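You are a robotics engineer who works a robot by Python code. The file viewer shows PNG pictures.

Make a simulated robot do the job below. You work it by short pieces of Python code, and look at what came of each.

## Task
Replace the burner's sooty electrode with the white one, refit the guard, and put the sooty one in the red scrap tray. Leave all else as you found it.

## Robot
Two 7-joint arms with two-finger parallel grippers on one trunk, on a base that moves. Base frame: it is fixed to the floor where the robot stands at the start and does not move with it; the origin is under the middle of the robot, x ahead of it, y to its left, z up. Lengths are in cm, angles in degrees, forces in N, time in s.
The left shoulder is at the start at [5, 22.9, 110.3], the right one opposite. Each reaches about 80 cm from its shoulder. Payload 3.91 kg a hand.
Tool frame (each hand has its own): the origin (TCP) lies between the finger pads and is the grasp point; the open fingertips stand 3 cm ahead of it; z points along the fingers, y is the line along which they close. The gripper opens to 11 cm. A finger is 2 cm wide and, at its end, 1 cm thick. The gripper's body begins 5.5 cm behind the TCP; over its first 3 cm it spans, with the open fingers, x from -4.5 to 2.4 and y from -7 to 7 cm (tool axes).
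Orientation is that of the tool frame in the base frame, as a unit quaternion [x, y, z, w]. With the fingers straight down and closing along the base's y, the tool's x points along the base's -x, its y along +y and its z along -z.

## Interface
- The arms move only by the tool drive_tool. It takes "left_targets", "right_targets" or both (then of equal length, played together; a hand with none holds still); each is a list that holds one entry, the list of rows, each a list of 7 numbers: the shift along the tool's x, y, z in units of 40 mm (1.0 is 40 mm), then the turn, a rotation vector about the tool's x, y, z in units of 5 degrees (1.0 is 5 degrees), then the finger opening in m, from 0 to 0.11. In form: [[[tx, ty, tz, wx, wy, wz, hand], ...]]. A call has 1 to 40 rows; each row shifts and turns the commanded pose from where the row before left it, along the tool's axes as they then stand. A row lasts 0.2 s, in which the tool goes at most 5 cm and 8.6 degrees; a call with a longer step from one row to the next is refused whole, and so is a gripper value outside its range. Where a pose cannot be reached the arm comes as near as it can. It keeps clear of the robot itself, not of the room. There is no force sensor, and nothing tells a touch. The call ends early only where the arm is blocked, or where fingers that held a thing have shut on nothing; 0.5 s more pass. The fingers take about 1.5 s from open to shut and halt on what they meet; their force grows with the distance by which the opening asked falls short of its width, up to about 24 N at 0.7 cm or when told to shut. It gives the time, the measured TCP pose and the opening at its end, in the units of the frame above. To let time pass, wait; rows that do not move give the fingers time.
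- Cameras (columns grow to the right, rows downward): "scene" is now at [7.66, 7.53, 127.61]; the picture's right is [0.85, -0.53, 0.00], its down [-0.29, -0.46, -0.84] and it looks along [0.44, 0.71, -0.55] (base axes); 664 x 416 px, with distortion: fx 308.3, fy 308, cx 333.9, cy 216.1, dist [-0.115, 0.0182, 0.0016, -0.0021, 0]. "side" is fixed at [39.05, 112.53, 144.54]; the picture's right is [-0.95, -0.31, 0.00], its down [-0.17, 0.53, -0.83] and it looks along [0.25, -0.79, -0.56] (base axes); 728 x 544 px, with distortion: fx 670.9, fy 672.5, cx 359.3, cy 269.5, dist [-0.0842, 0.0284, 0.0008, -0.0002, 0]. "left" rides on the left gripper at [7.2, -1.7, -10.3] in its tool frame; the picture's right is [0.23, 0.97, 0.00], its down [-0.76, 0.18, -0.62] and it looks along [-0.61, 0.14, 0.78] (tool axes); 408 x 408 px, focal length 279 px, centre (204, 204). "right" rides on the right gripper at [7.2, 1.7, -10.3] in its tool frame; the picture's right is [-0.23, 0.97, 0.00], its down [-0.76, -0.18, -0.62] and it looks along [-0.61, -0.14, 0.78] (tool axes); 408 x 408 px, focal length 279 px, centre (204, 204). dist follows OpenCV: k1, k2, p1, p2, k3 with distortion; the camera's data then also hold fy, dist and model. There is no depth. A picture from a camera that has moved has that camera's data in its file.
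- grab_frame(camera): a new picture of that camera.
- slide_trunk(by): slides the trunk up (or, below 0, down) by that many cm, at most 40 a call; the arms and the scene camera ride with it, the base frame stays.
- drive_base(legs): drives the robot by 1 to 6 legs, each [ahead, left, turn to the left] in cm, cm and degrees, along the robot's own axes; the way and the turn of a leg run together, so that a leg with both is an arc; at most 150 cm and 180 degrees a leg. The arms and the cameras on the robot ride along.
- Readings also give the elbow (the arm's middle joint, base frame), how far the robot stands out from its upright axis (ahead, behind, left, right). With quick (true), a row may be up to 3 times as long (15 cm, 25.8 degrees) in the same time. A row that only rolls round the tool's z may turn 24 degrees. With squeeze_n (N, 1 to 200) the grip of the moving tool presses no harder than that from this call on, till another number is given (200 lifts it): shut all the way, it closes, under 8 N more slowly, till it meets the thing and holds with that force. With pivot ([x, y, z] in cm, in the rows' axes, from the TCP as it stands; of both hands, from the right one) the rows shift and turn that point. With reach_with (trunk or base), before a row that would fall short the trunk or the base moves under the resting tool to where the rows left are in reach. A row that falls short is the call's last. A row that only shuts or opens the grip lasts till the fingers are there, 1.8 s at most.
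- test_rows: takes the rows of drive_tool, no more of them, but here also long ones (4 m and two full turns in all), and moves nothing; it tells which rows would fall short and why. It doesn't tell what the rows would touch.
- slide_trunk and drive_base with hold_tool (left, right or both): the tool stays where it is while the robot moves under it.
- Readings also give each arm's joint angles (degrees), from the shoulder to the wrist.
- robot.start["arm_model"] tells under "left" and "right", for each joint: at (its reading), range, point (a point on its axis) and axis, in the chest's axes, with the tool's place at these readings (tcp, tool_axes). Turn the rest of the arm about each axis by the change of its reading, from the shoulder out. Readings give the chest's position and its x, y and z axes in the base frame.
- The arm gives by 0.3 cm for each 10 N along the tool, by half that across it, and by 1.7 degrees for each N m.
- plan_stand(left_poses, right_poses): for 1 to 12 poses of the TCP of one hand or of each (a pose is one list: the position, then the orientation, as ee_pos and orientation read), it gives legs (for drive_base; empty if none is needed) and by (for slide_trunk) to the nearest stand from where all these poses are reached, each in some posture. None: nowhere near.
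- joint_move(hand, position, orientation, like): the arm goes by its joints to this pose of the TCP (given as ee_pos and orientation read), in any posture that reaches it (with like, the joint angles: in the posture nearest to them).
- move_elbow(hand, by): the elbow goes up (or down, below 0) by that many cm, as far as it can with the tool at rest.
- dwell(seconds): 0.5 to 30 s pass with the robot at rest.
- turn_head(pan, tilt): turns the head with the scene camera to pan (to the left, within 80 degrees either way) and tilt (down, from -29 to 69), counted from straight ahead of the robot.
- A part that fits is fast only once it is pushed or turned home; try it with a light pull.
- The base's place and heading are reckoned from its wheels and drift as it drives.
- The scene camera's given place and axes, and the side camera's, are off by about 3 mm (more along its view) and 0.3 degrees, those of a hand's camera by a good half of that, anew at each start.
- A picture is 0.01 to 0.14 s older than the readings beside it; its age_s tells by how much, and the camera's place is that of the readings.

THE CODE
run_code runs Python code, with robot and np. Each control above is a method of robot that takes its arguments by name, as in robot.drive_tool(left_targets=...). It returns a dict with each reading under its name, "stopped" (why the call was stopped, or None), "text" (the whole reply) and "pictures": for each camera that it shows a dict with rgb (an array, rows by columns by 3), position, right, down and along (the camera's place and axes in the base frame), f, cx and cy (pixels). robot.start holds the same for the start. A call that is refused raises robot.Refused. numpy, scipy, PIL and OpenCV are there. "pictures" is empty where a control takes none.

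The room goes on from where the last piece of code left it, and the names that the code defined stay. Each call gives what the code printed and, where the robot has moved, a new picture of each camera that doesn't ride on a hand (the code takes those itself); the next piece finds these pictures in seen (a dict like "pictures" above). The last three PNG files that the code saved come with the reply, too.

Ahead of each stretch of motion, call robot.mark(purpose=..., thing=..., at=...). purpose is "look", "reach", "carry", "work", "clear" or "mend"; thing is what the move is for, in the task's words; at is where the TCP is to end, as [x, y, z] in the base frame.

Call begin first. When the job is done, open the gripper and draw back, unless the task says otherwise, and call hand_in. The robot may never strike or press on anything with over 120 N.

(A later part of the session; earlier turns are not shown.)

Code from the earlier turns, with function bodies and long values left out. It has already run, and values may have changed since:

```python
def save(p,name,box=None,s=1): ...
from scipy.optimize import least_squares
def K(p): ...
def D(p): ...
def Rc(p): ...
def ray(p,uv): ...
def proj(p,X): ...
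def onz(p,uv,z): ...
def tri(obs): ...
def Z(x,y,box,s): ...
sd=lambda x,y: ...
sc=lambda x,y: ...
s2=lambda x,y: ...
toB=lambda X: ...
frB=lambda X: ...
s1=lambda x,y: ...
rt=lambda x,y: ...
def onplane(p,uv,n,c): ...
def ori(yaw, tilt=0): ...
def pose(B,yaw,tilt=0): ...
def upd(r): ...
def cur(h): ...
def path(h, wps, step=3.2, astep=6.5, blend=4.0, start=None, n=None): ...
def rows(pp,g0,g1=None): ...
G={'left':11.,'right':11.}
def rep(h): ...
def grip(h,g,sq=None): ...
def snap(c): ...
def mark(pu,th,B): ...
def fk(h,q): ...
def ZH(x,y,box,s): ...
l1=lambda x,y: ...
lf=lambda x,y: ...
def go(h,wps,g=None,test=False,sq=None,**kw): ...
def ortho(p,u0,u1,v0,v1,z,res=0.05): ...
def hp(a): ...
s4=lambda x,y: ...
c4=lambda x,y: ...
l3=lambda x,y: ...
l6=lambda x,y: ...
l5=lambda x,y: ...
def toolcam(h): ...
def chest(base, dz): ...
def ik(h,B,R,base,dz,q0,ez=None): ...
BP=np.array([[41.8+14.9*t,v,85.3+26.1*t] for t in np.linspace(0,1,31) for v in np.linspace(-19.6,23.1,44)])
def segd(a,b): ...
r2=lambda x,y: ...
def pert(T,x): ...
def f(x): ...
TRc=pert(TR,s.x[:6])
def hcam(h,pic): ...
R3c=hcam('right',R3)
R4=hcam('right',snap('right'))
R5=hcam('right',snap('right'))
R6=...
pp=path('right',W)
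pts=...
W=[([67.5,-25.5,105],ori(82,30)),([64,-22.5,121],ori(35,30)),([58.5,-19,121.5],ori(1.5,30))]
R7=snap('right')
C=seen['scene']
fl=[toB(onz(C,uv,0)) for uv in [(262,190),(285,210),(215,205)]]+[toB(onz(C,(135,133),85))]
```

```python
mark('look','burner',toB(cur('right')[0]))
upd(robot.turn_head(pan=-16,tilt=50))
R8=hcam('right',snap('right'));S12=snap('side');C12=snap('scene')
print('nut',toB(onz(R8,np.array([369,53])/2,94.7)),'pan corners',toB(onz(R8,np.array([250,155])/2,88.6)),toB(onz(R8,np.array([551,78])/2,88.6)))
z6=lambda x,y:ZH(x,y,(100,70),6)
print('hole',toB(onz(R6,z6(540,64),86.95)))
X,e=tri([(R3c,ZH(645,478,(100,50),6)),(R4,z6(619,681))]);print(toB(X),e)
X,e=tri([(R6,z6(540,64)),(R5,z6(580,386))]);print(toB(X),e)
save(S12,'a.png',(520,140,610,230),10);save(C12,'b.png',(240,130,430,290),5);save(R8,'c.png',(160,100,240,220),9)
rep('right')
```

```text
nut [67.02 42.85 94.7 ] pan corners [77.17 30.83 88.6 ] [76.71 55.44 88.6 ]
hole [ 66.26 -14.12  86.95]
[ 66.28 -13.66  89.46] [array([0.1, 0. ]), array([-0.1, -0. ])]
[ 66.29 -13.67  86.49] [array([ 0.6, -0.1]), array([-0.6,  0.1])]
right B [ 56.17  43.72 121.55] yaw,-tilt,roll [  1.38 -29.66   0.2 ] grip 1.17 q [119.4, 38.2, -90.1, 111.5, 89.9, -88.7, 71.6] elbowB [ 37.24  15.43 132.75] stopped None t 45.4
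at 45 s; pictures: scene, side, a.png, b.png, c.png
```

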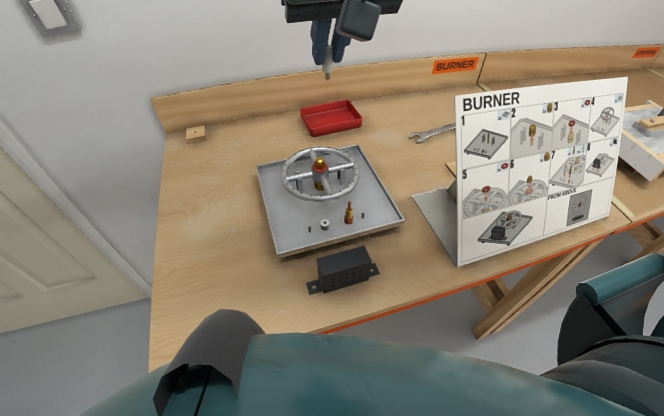

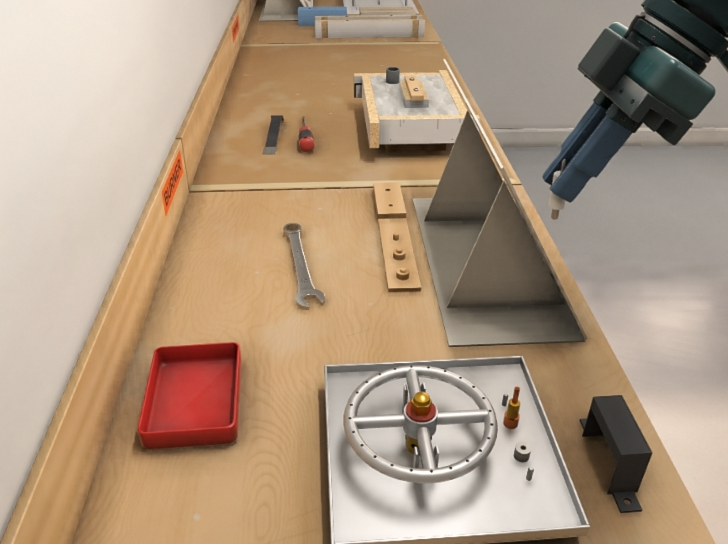

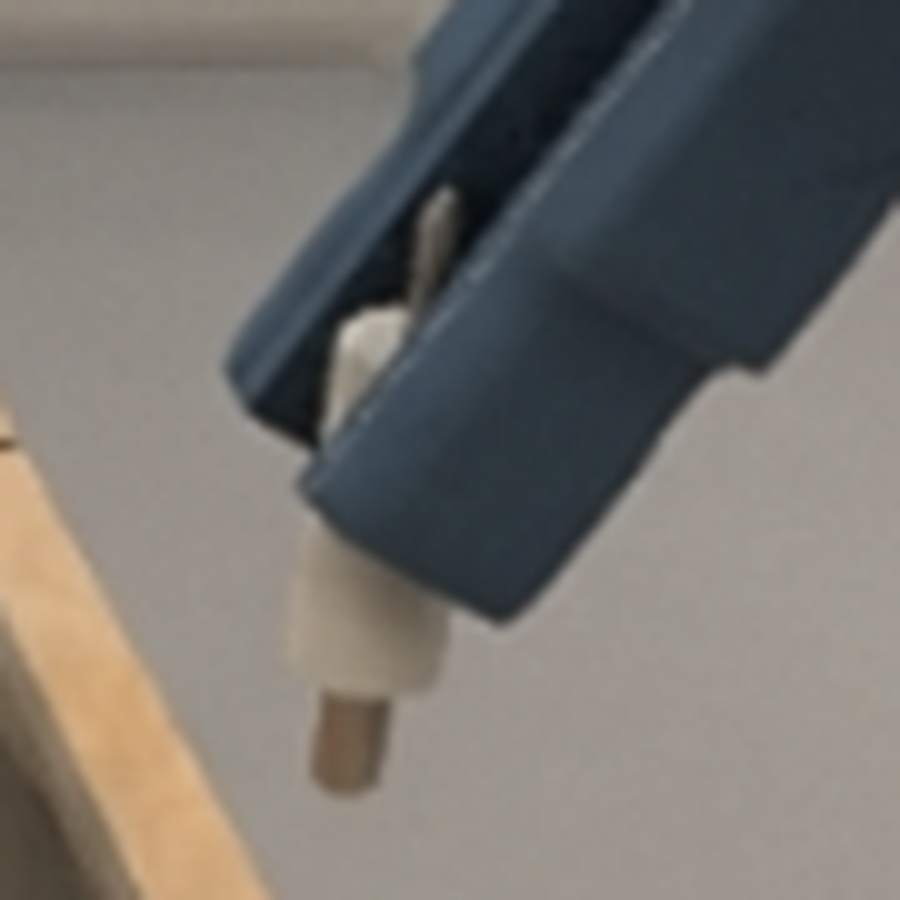

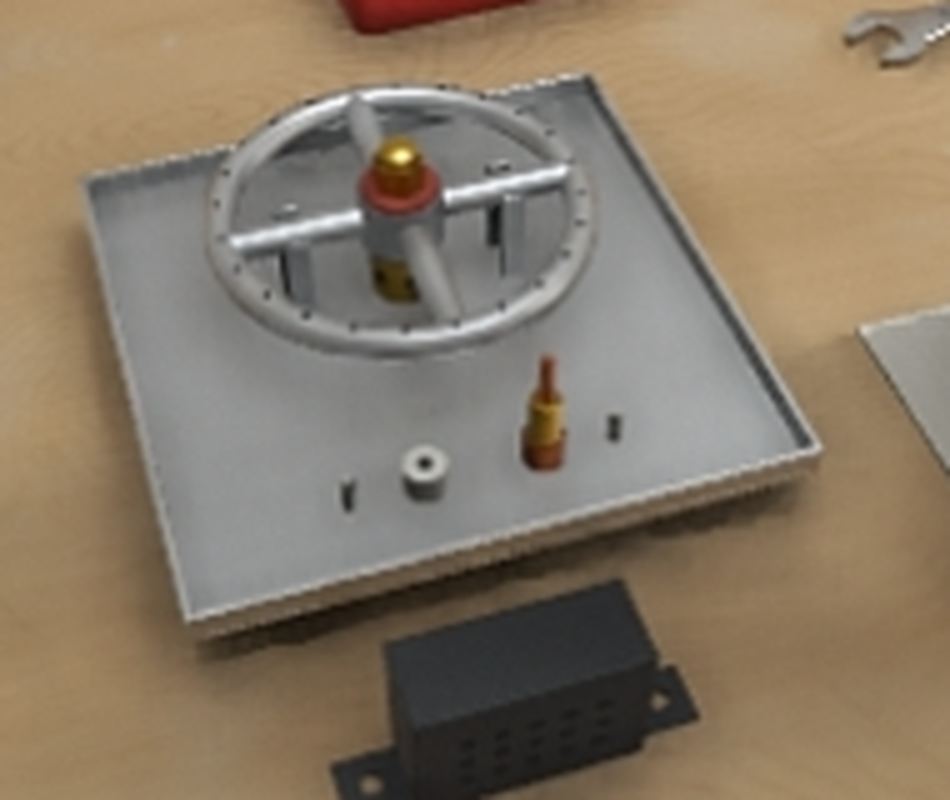

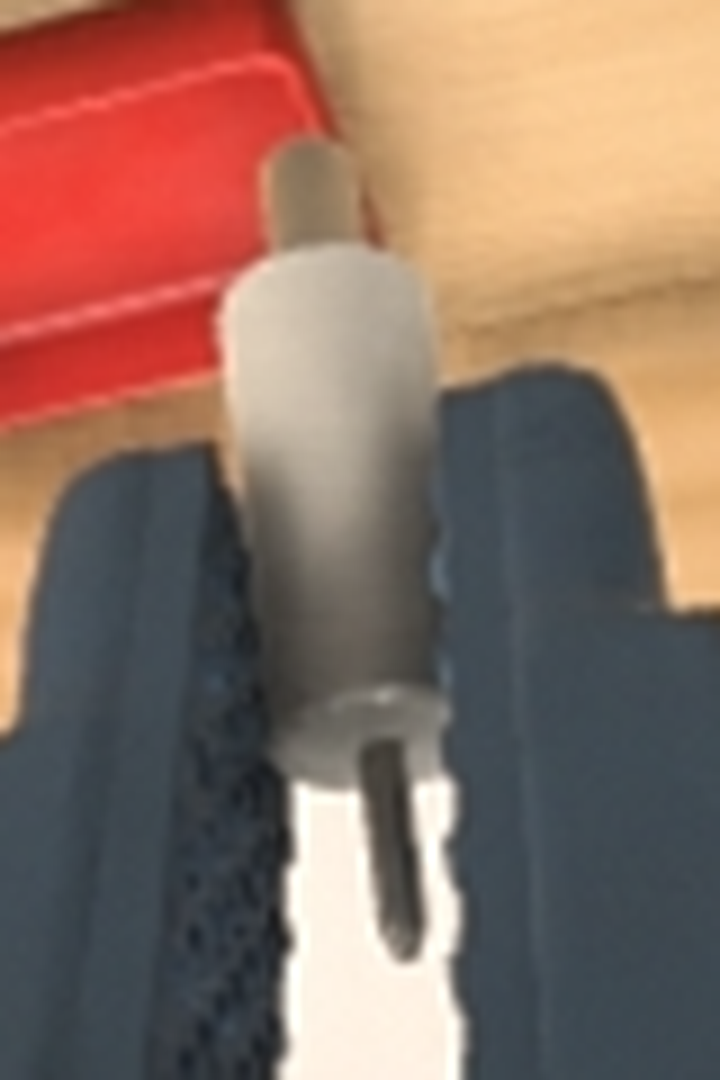

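```python
def intool(c,p,r):
    d=dict(c);d['position']=r.inv().apply(c['position']-p)
    for k in('right','down','along'):d[k]=r.inv().apply(c[k])
    return d
p,r=cur('right');St=intool(S12,p,r);z12=lambda x,y:Z(x,y,(520,140),10);z8=lambda x,y:ZH(x,y,(160,100),9)
fc=[((-0.95,0.68,3),z12(298,485)),((-0.95,-0.68,3),z12(250,408))]
print([proj(St,a)[0]-b for a,b in fc])
def f(x):
    c=pert(St,np.r_[x,0,0,0]);return np.r_[np.concatenate([proj(c,a)[0]-b for a,b in fc]),x*0.1]
s=least_squares(f,np.zeros(3));St2=pert(St,np.r_[s.x,0,0,0]);print(s.x,s.fun,proj(St2,[[0.95,0.68,3],[0.95,1.3,3]])*10-[5195,1395])
for n,a,b in [('wire',(448,186),(404,962)),('pin',(344,778),(308,168)),('bodybot',(362,660),(328,308))]:
    X,e=tri([(St2,z12(*a)),(TRc,z8(*b))]);print(n,X,e,toB(r.apply(X)),toB(r.apply(onplane(St2,z12(*a),[0,1,0],0))))
print('socket by scene',toB(onz(C12,Z(425,463,(240,130),5),88.9)))
```

```text
[array([-1.96,  6.08]), array([-2.14,  6.16])]
[0.15 0.09 0.5 ] [ 0.12 -0.09 -0.12  0.09  0.01  0.01  0.05] [[477.07 582.1 ]
 [502.08 617.96]]
wire [-1.11 -0.03  0.49] [array([0. , 0.1]), array([-0.1,  0.2])] [1.2  0.   0.12] [1.22 0.03 0.15]
pin [ 1.58 -0.01  5.19] [array([0.1, 0.1]), array([-0.1,  0.3])] [ 1.2   0.04 -5.29] [ 1.21  0.05 -5.27]
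bodybot [ 1.03 -0.01  4.24] [array([0.3, 0.4]), array([-0.3,  0.7])] [ 1.21  0.03 -4.19] [ 1.24  0.04 -4.14]
socket by scene [56.78 44.93 88.9 ]
at 45 s; pictures: none, as the robot has not moved
```

```python
PIN=np.array([1.58,-0.01,5.19])
mark('carry','white electrode',[55.1,45.1,93.0])
W=[([55.1,45.1,96.7],ori(1.4,29.75))]
go('right',W,test=True)
go('right',W)
R9=hcam('right',snap('right'));S13=snap('side');C13=snap('scene')
save(R9,'a.png',(130,50,260,170),8);save(S13,'b.png',(490,400,570,490),11);save(C13,'c.png',(280,180,380,260),8)
```

```text
10 every row is in reach
right B [55.18 45.03 96.78] yaw,-tilt,roll [  1.38 -29.66   0.2 ] grip 1.17 q [94.4, 36.0, -108.8, 121.1, 53.5, -73.0, 92.3] elbowB [ 41.07  16.1  121.23] stopped None t 47.8
at 48 s; pictures: scene, side, a.png, b.png, c.png
```

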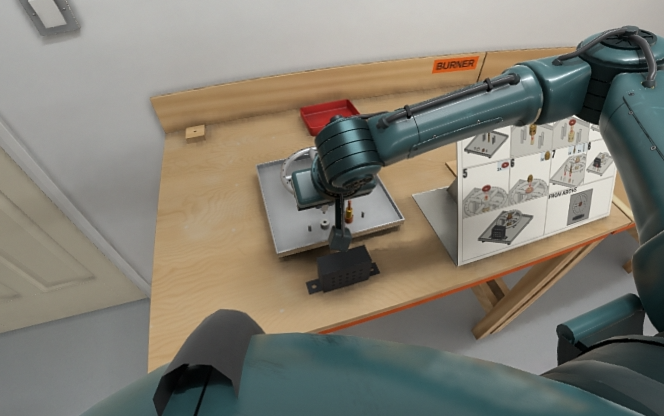

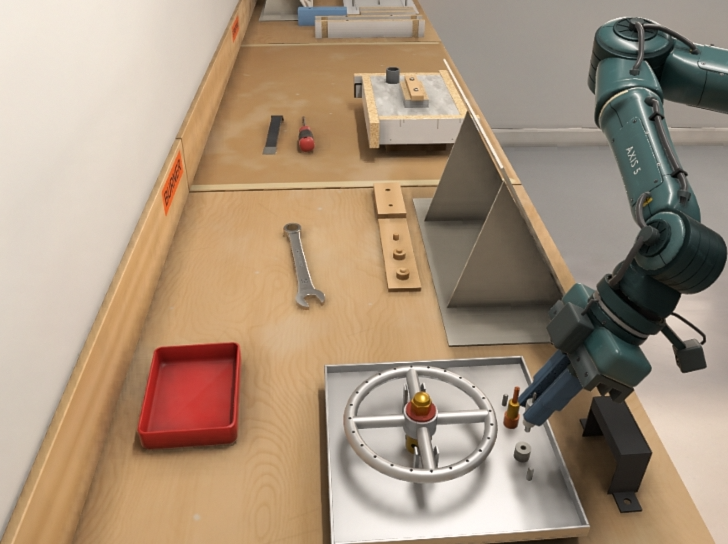

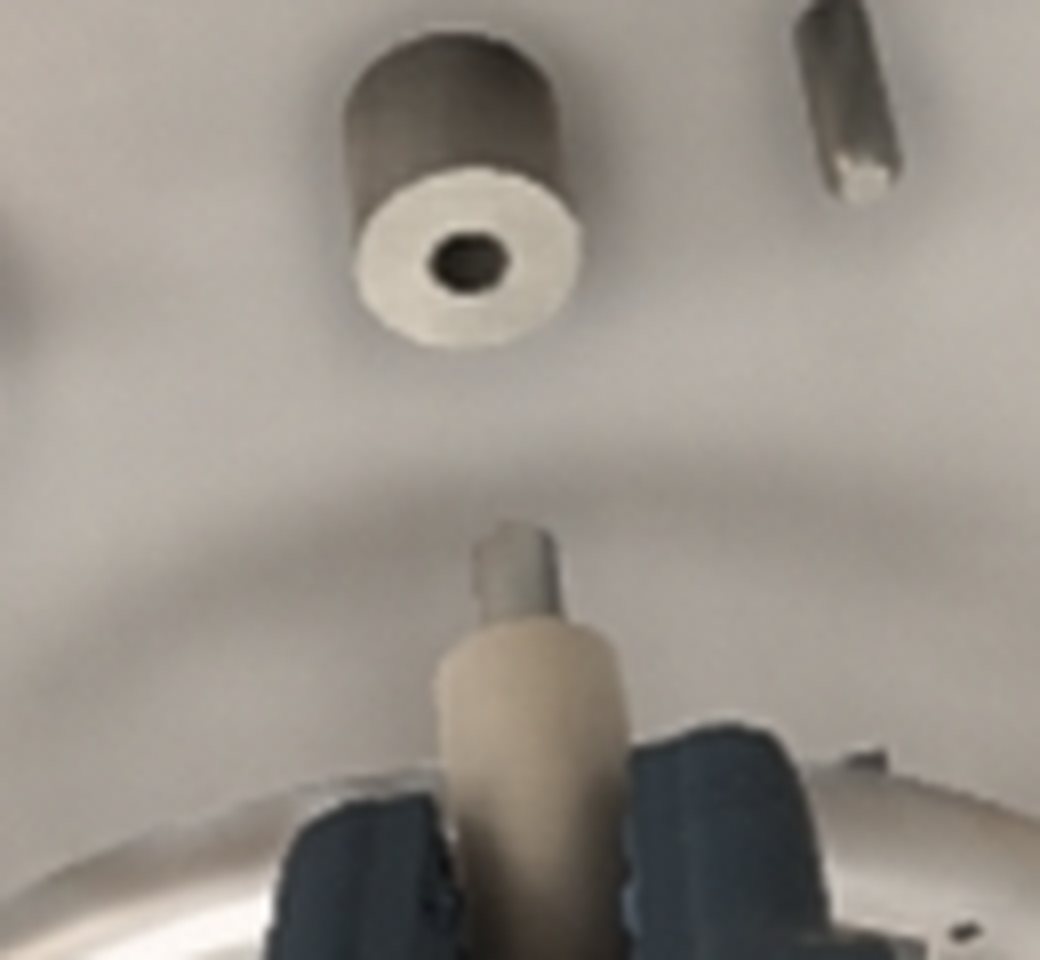

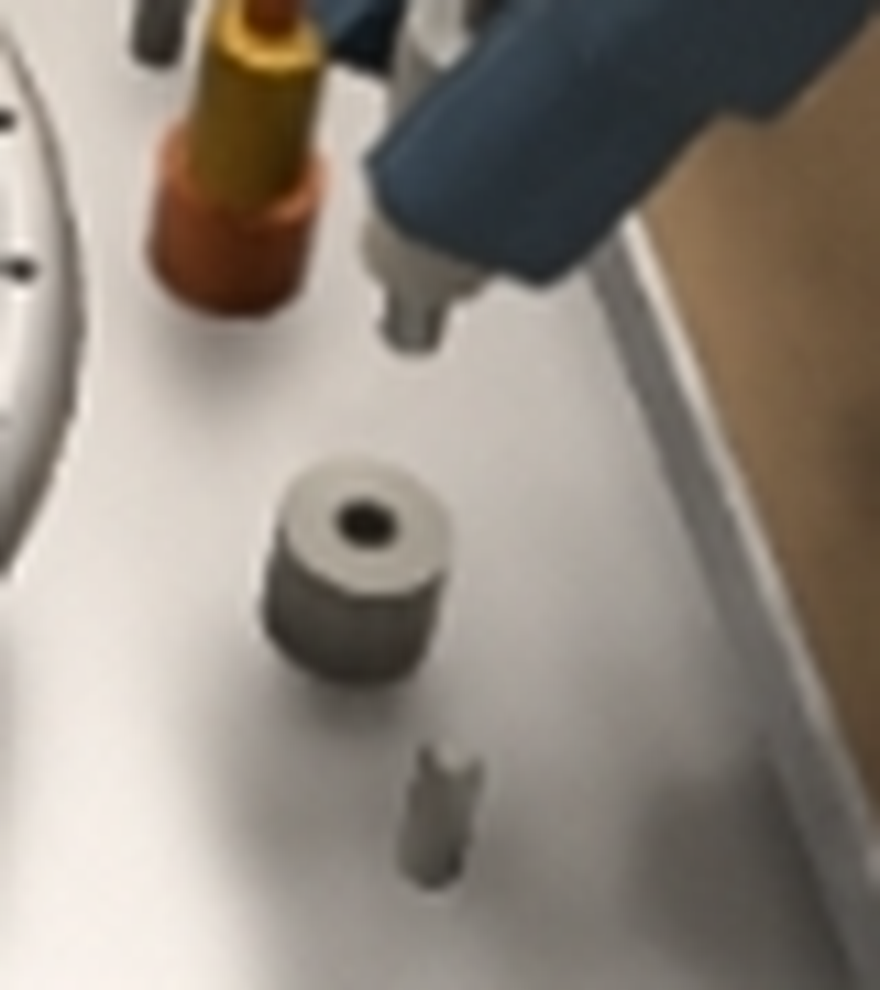

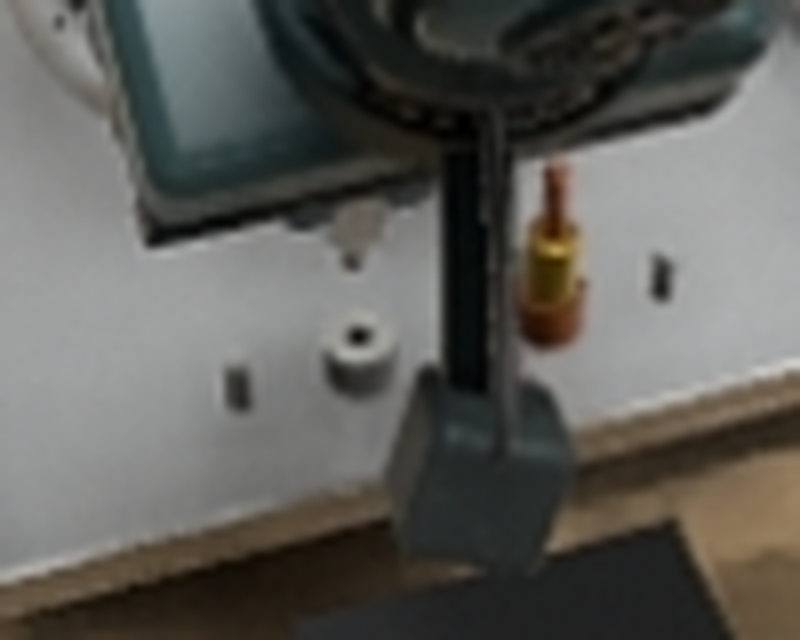

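```python
PINUV=z8(308,168)
def offset(Rh,Sd,holeH,pinS,holeS,pinH=None):
    p,r=Rh['tool'];X=p+r.apply(PIN)
    out=[]
    for c,uv in((Rh,PINUV if pinH is None else pinH),(Sd,pinS)):
        o,d=ray(c,uv);v=X-o;c2=dict(c);c2['position']=o+(v-d*(v@d));out.append(c2)
    H,e=tri([(out[0],holeH),(out[1],holeS)]);print('hole-pin',toB(H-X),e,'hole',toB(H));return toB(H-X)
zs=lambda x,y:Z(x,y,(490,400),11);zh=lambda x,y:ZH(x,y,(130,50),8)
HS=zs(366,523)
d=offset(R9,S13,zh(469,262),zs(412,330),HS)
if np.hypot(d[0],d[1])<0.6:
    p,r=cur('right')
    go('right',[(toB(p)+d+[0,0,0.45],r)],step=1.0)
    import time;time.sleep(0.3)
    R10=hcam('right',snap('right'));S14=snap('side')
    save(R10,'a.png',(165,85,225,145),16);save(S14,'b.png',(505,425,545,465),24)
```

```text
hole-pin [ 0.03 -0.06 -2.76] [array([ 0.1, -0.1]), array([-0. , -0.1])] hole [56.4  45.01 88.73]
right B [55.34 45.08 94.37] yaw,-tilt,roll [  1.38 -29.66   0.2 ] grip 1.17 q [91.6, 35.0, -110.9, 119.6, 49.6, -71.2, 93.9] elbowB [ 41.3   16.73 120.26] stopped None t 49.1
at 49 s; pictures: scene, side, a.png, b.png
```

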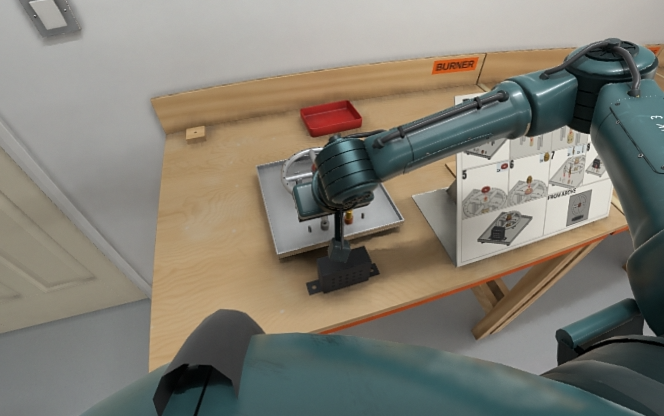

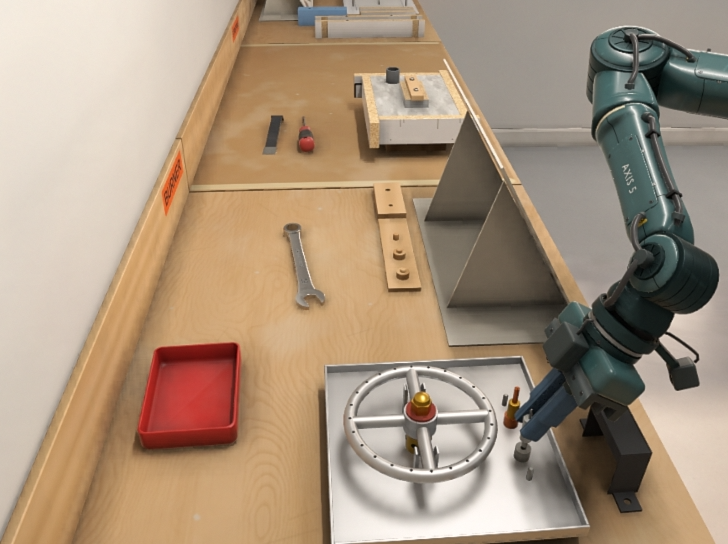

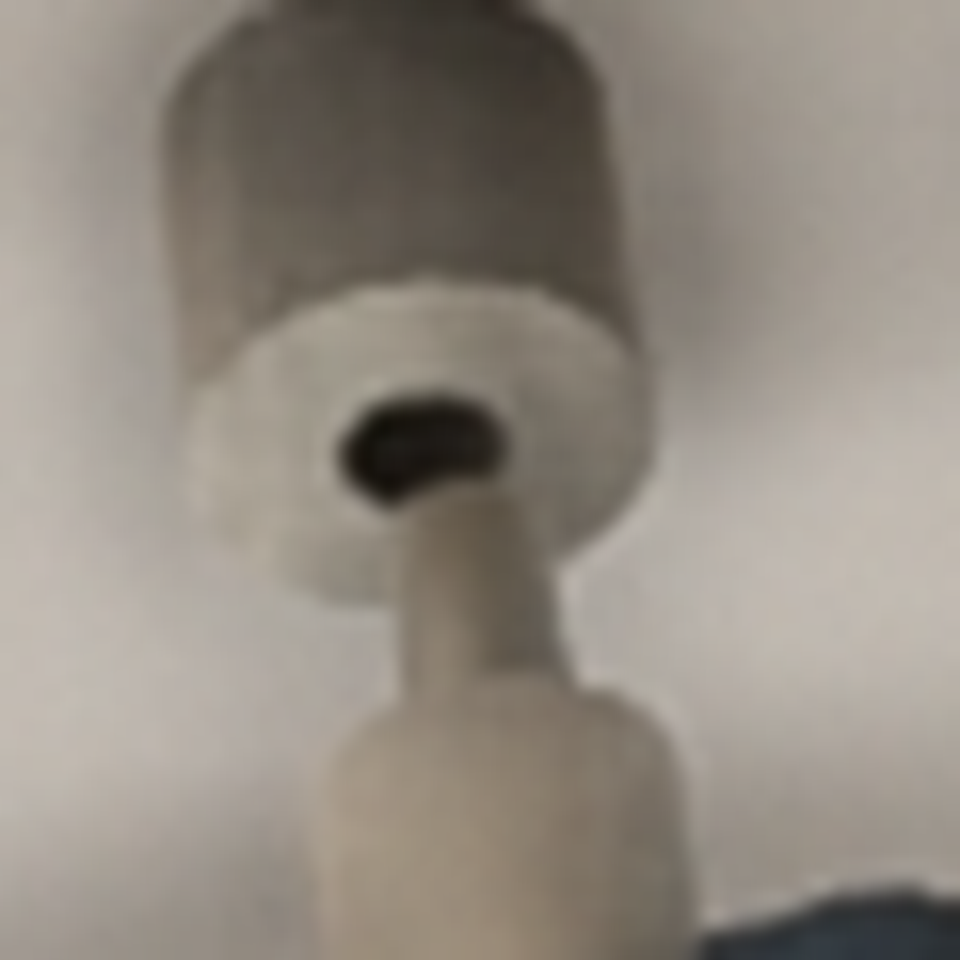

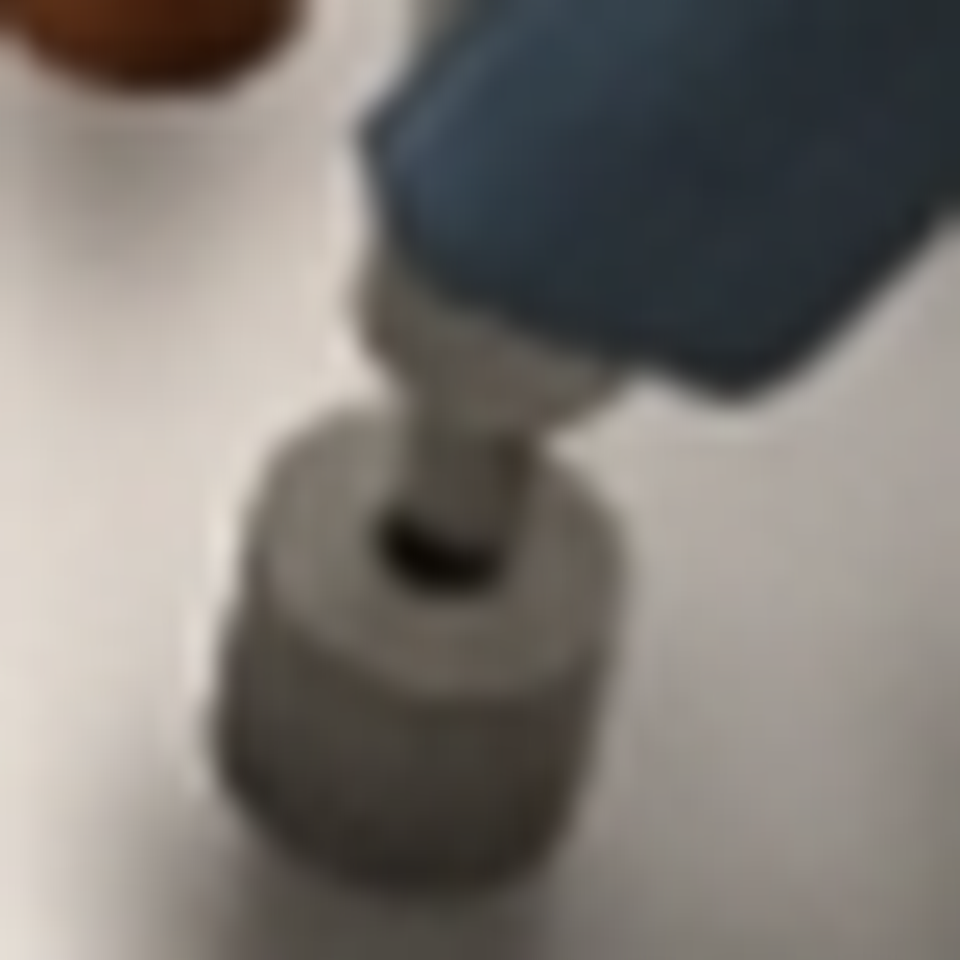

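```python
zs2=lambda x,y:Z(x,y,(505,425),24);zh2=lambda x,y:ZH(x,y,(165,85),16)
d=offset(R10,S14,zh2(423,452),zs2(458,491),HS)
def nudge(h,dB,n=1,g=None,**kw):
    p,r=cur(h);v=r.inv().apply(frB(dB))/4/n
    rr=upd(robot.drive_tool(**{h+'_targets':[[[float(v[0]),float(v[1]),float(v[2]),0,0,0,G[h]/100]]*n]},**kw));rep(h);return rr
def look():
    time.sleep(0.3)
    a=hcam('right',snap('right'));b=snap('side')
    save(a,'a.png',(165,85,225,145),16);save(b,'b.png',(505,425,545,465),24);return a,b
nudge('right',[d[0],d[1],d[2]+0.15],2)
R11,S15=look()
```

```text
hole-pin [ 0.   -0.11 -0.43] [array([ 0.2, -0.2]), array([-0. , -0.1])] hole [56.54 45.   88.64]
right B [55.3  44.87 94.07] yaw,-tilt,roll [  1.38 -29.66   0.2 ] grip 1.17 q [91.3, 35.4, -111.1, 119.7, 49.1, -71.1, 93.9] elbowB [ 41.17  16.4  120.19] stopped None t 49.8
at 50 s; pictures: scene, side, a.png, b.png
```

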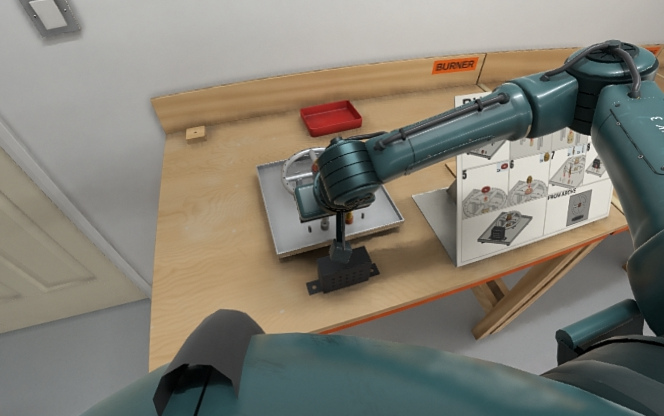

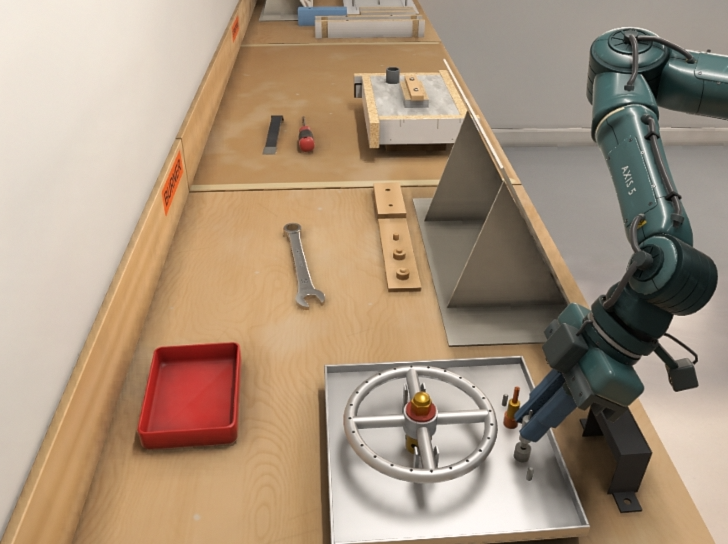

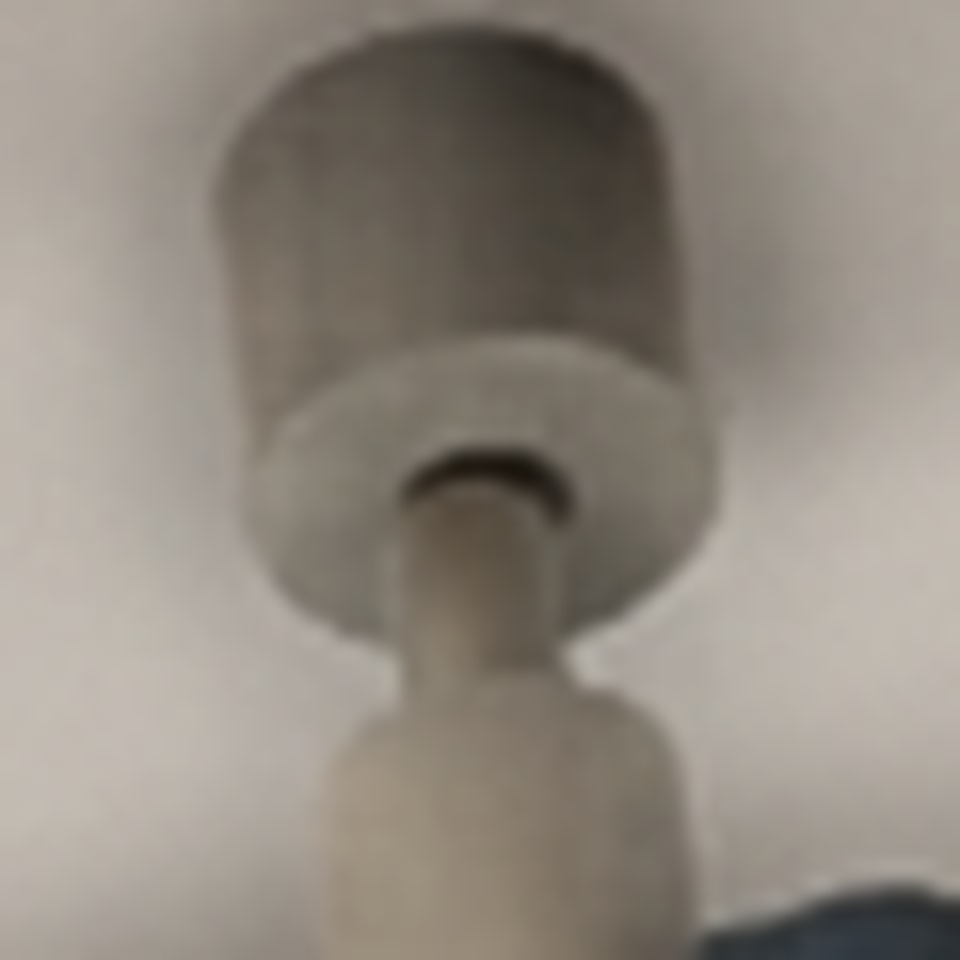

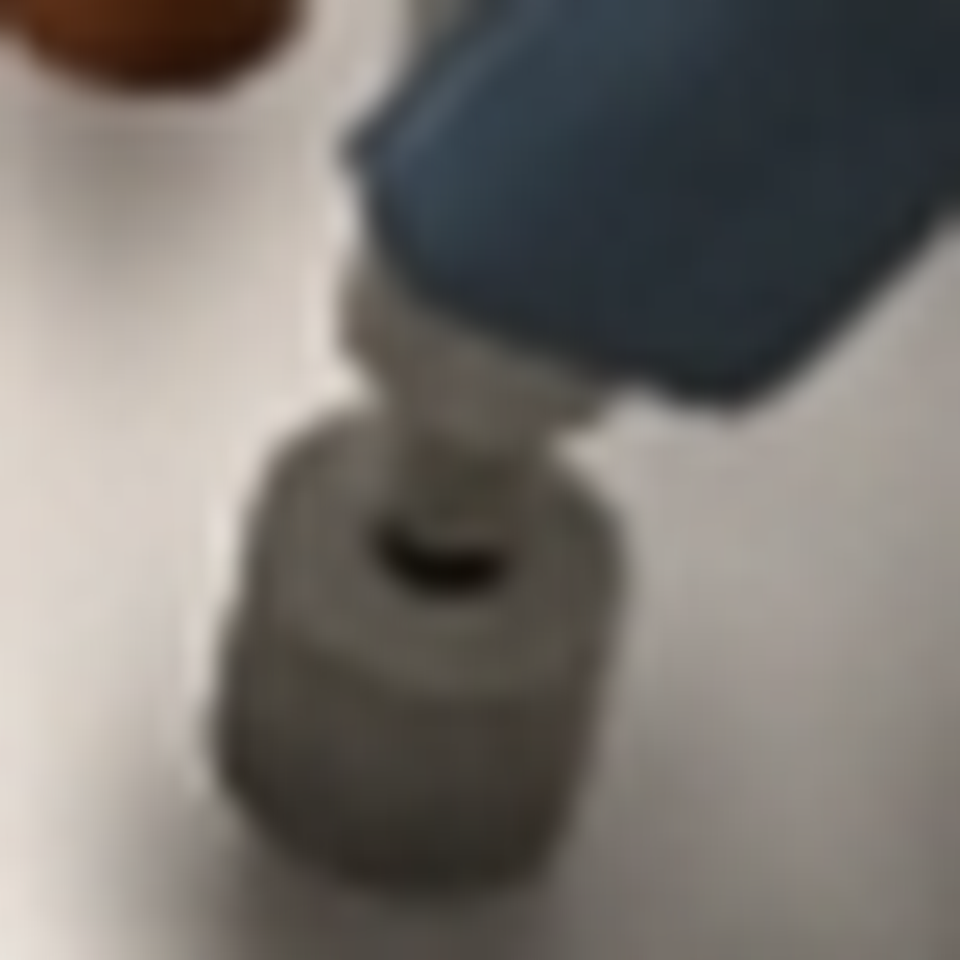

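```python
d=offset(R11,S15,zh2(486,506),zs2(447,501),HS)
def steps(h,ds,**kw):
    p,r=cur(h);rw=[[*map(float,r.inv().apply(frB(d))/4),0,0,0,G[h]/100] for d in ds]
    rr=upd(robot.drive_tool(**{h+'_targets':[rw]},**kw));rep(h);return rr
mark('work','white electrode',[55.3,44.93,92.7])
steps('right',[[0,0.055,-0.1],[0,0,-0.15],[0,0,-0.2]])
R12,S16=look()
```

```text
hole-pin [ 0.04  0.08 -0.16] [array([ 0.1, -0.1]), array([-0. , -0.1])] hole [56.53 44.99 88.62]
right B [55.25 44.85 93.76] yaw,-tilt,roll [  1.38 -29.66   0.2 ] grip 1.17 q [90.6, 35.1, -111.3, 119.2, 48.3, -70.8, 94.1] elbowB [ 41.29  16.68 119.83] stopped None t 50.9
at 51 s; pictures: scene, side, a.png, b.png
```

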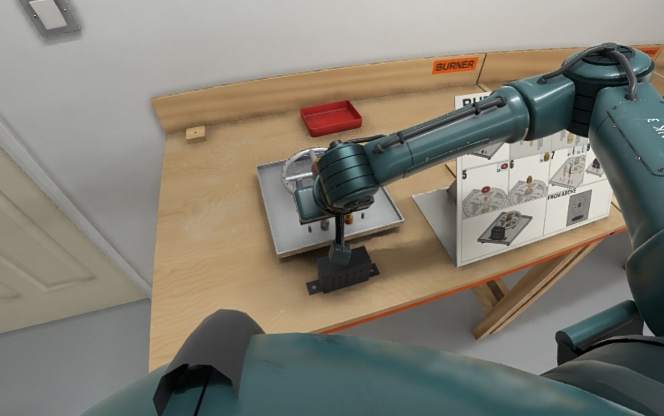

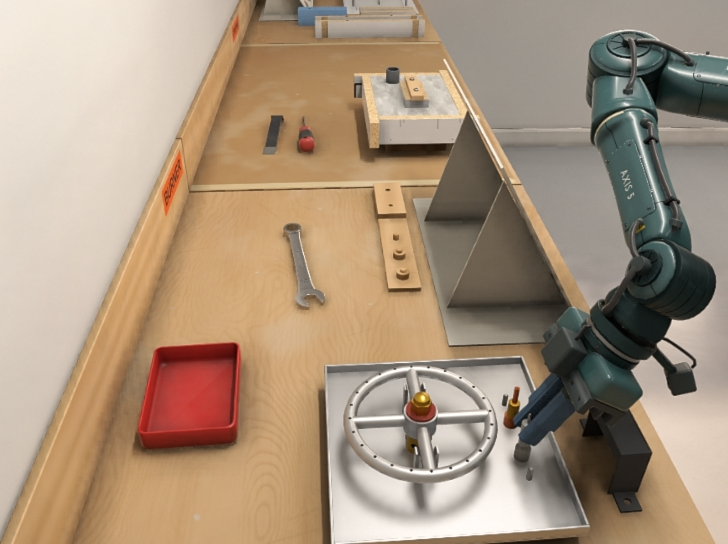

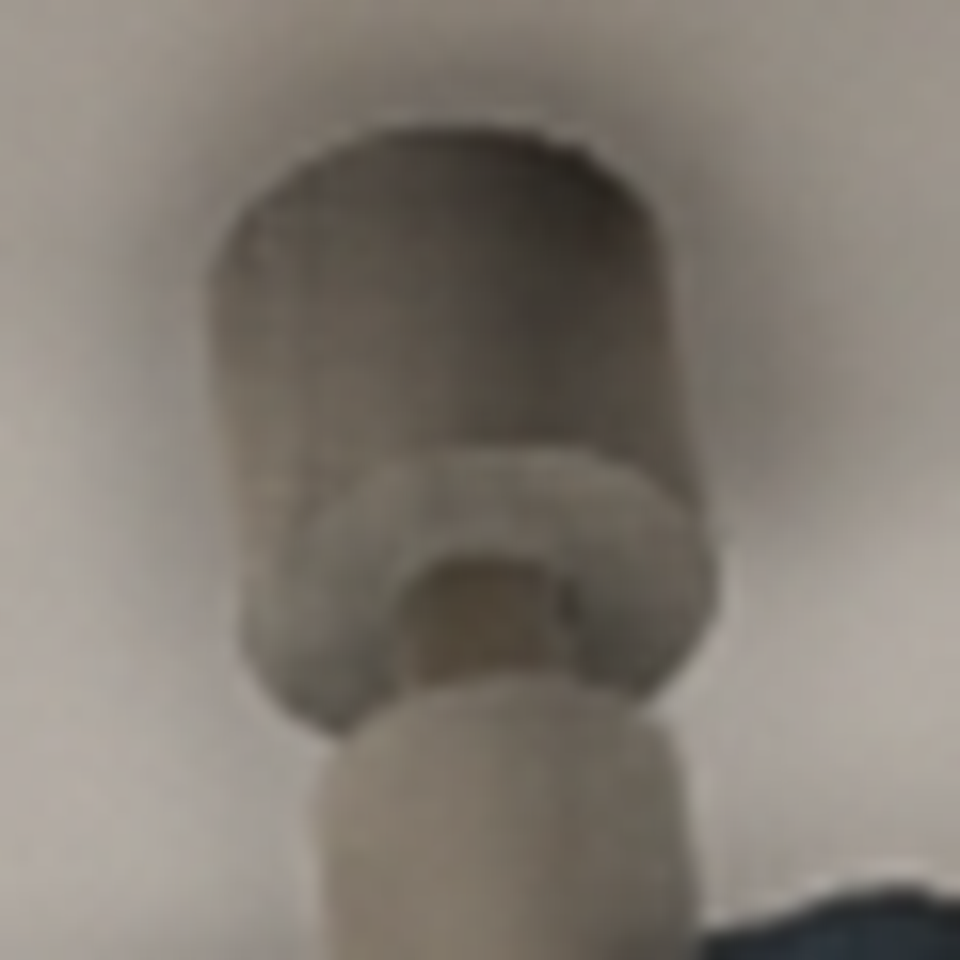

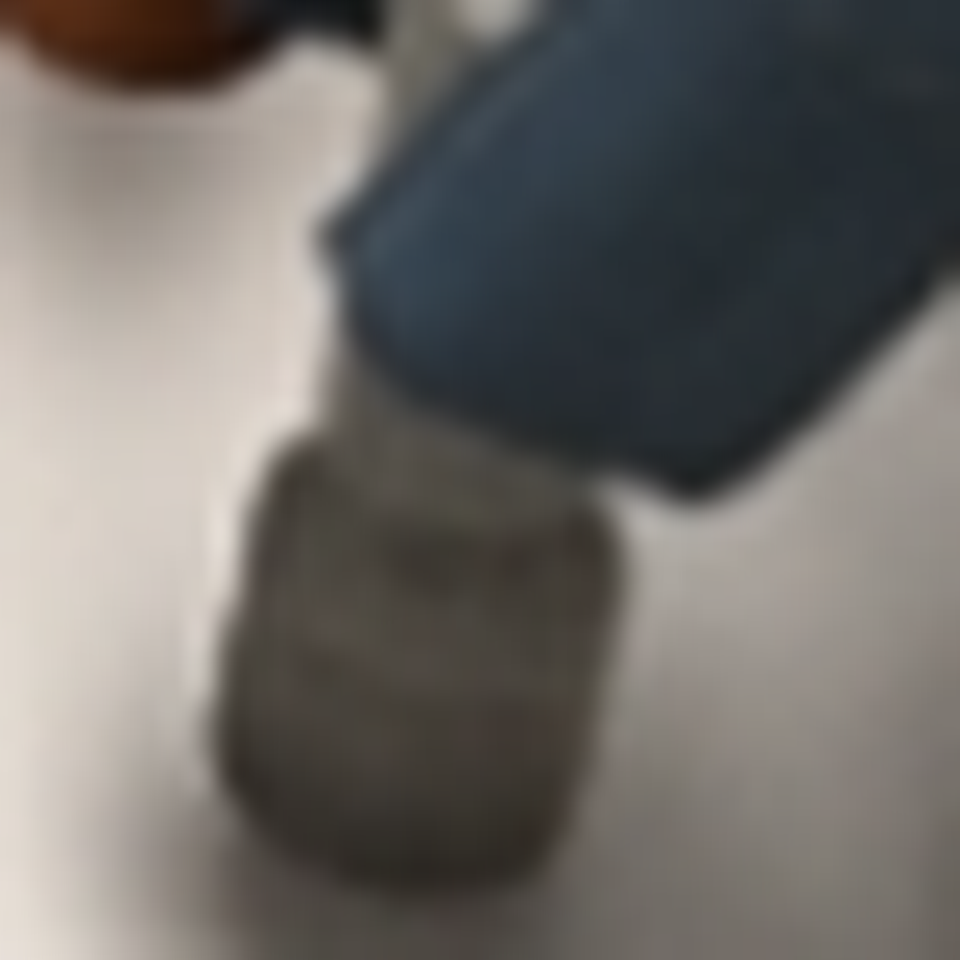

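```python
steps('right',[[0,0,-0.25]]*3+[[0,0,-0.18]]*3)
def look():
    time.sleep(0.3)
    a=hcam('right',snap('right'));b=snap('side')
    save(a,'a.png',(160,100,240,220),9);save(b,'b.png',(500,415,550,470),18);return a,b
R13,S17=look()
```

```text
right B [55.37 45.01 92.86] yaw,-tilt,roll [  1.43 -30.13   0.1 ] grip 1.16 q [89.4, 34.9, -111.6, 118.6, 46.8, -70.5, 94.4] elbowB [ 41.56  16.83 119.2 ] stopped None t 52.3
at 52 s; pictures: scene, side, a.png, b.png
```

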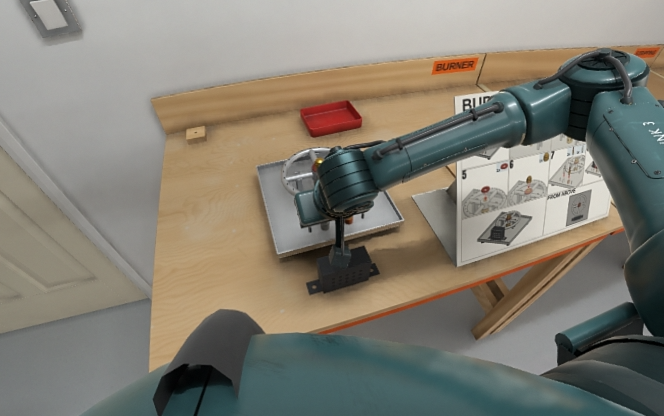

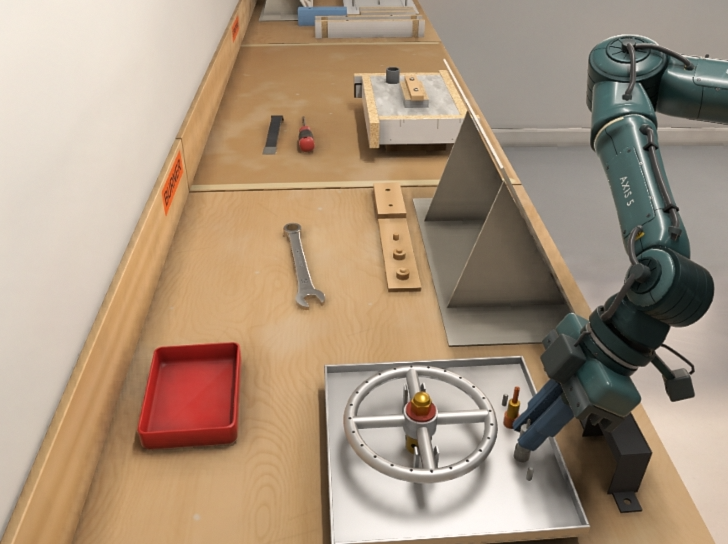

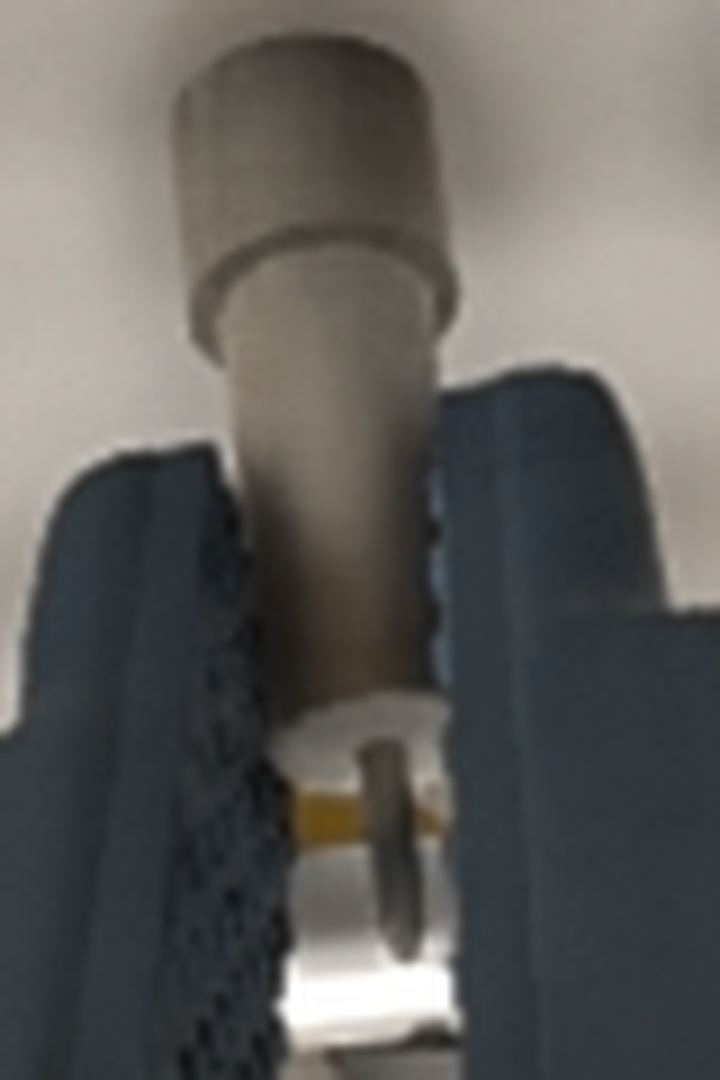

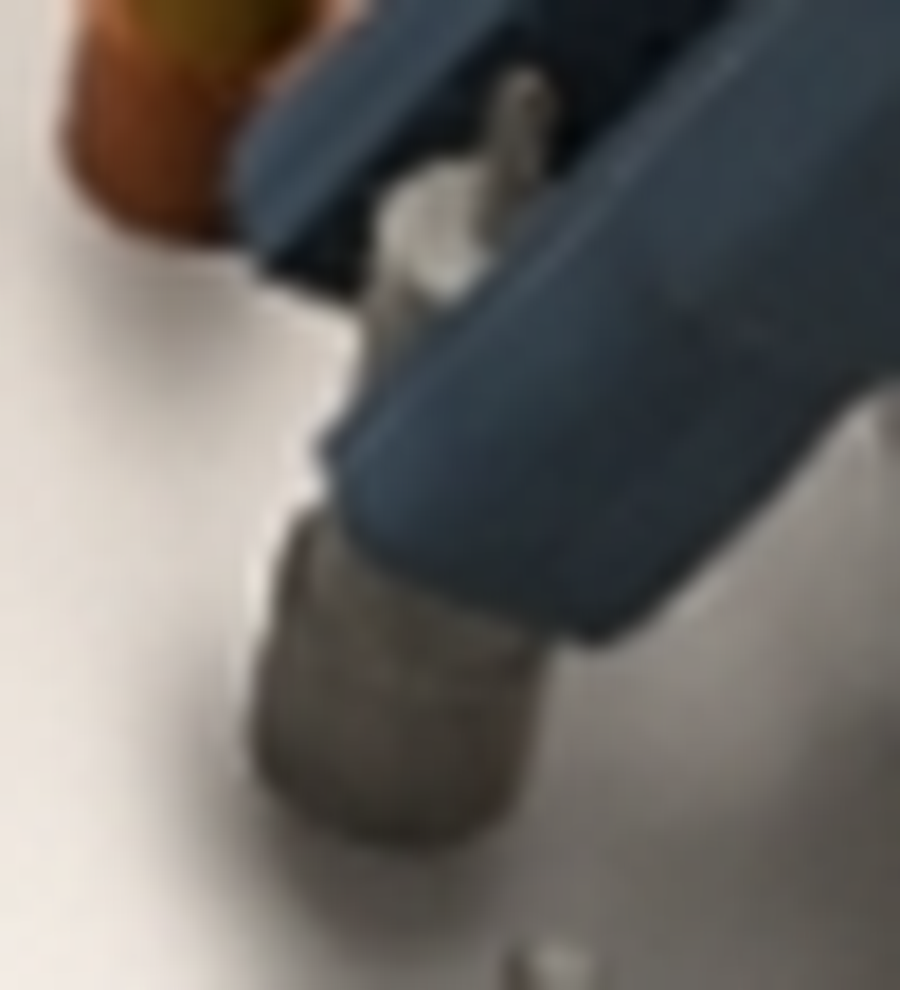

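```python
steps('right',[[0,0,0],[0,0,0.1],[0,0,0.2],[0,0,0.2],[0,0,0.2]],squeeze_n=3)
R14,S18=look()
```

```text
right B [55.39 45.   92.86] yaw,-tilt,roll [  1.17 -29.6    0.02] grip 1.28 q [89.4, 34.8, -111.4, 118.5, 47.5, -70.8, 94.3] elbowB [ 41.56  16.83 119.2 ] stopped None t 53.8
at 54 s; pictures: scene, side, a.png, b.png
```

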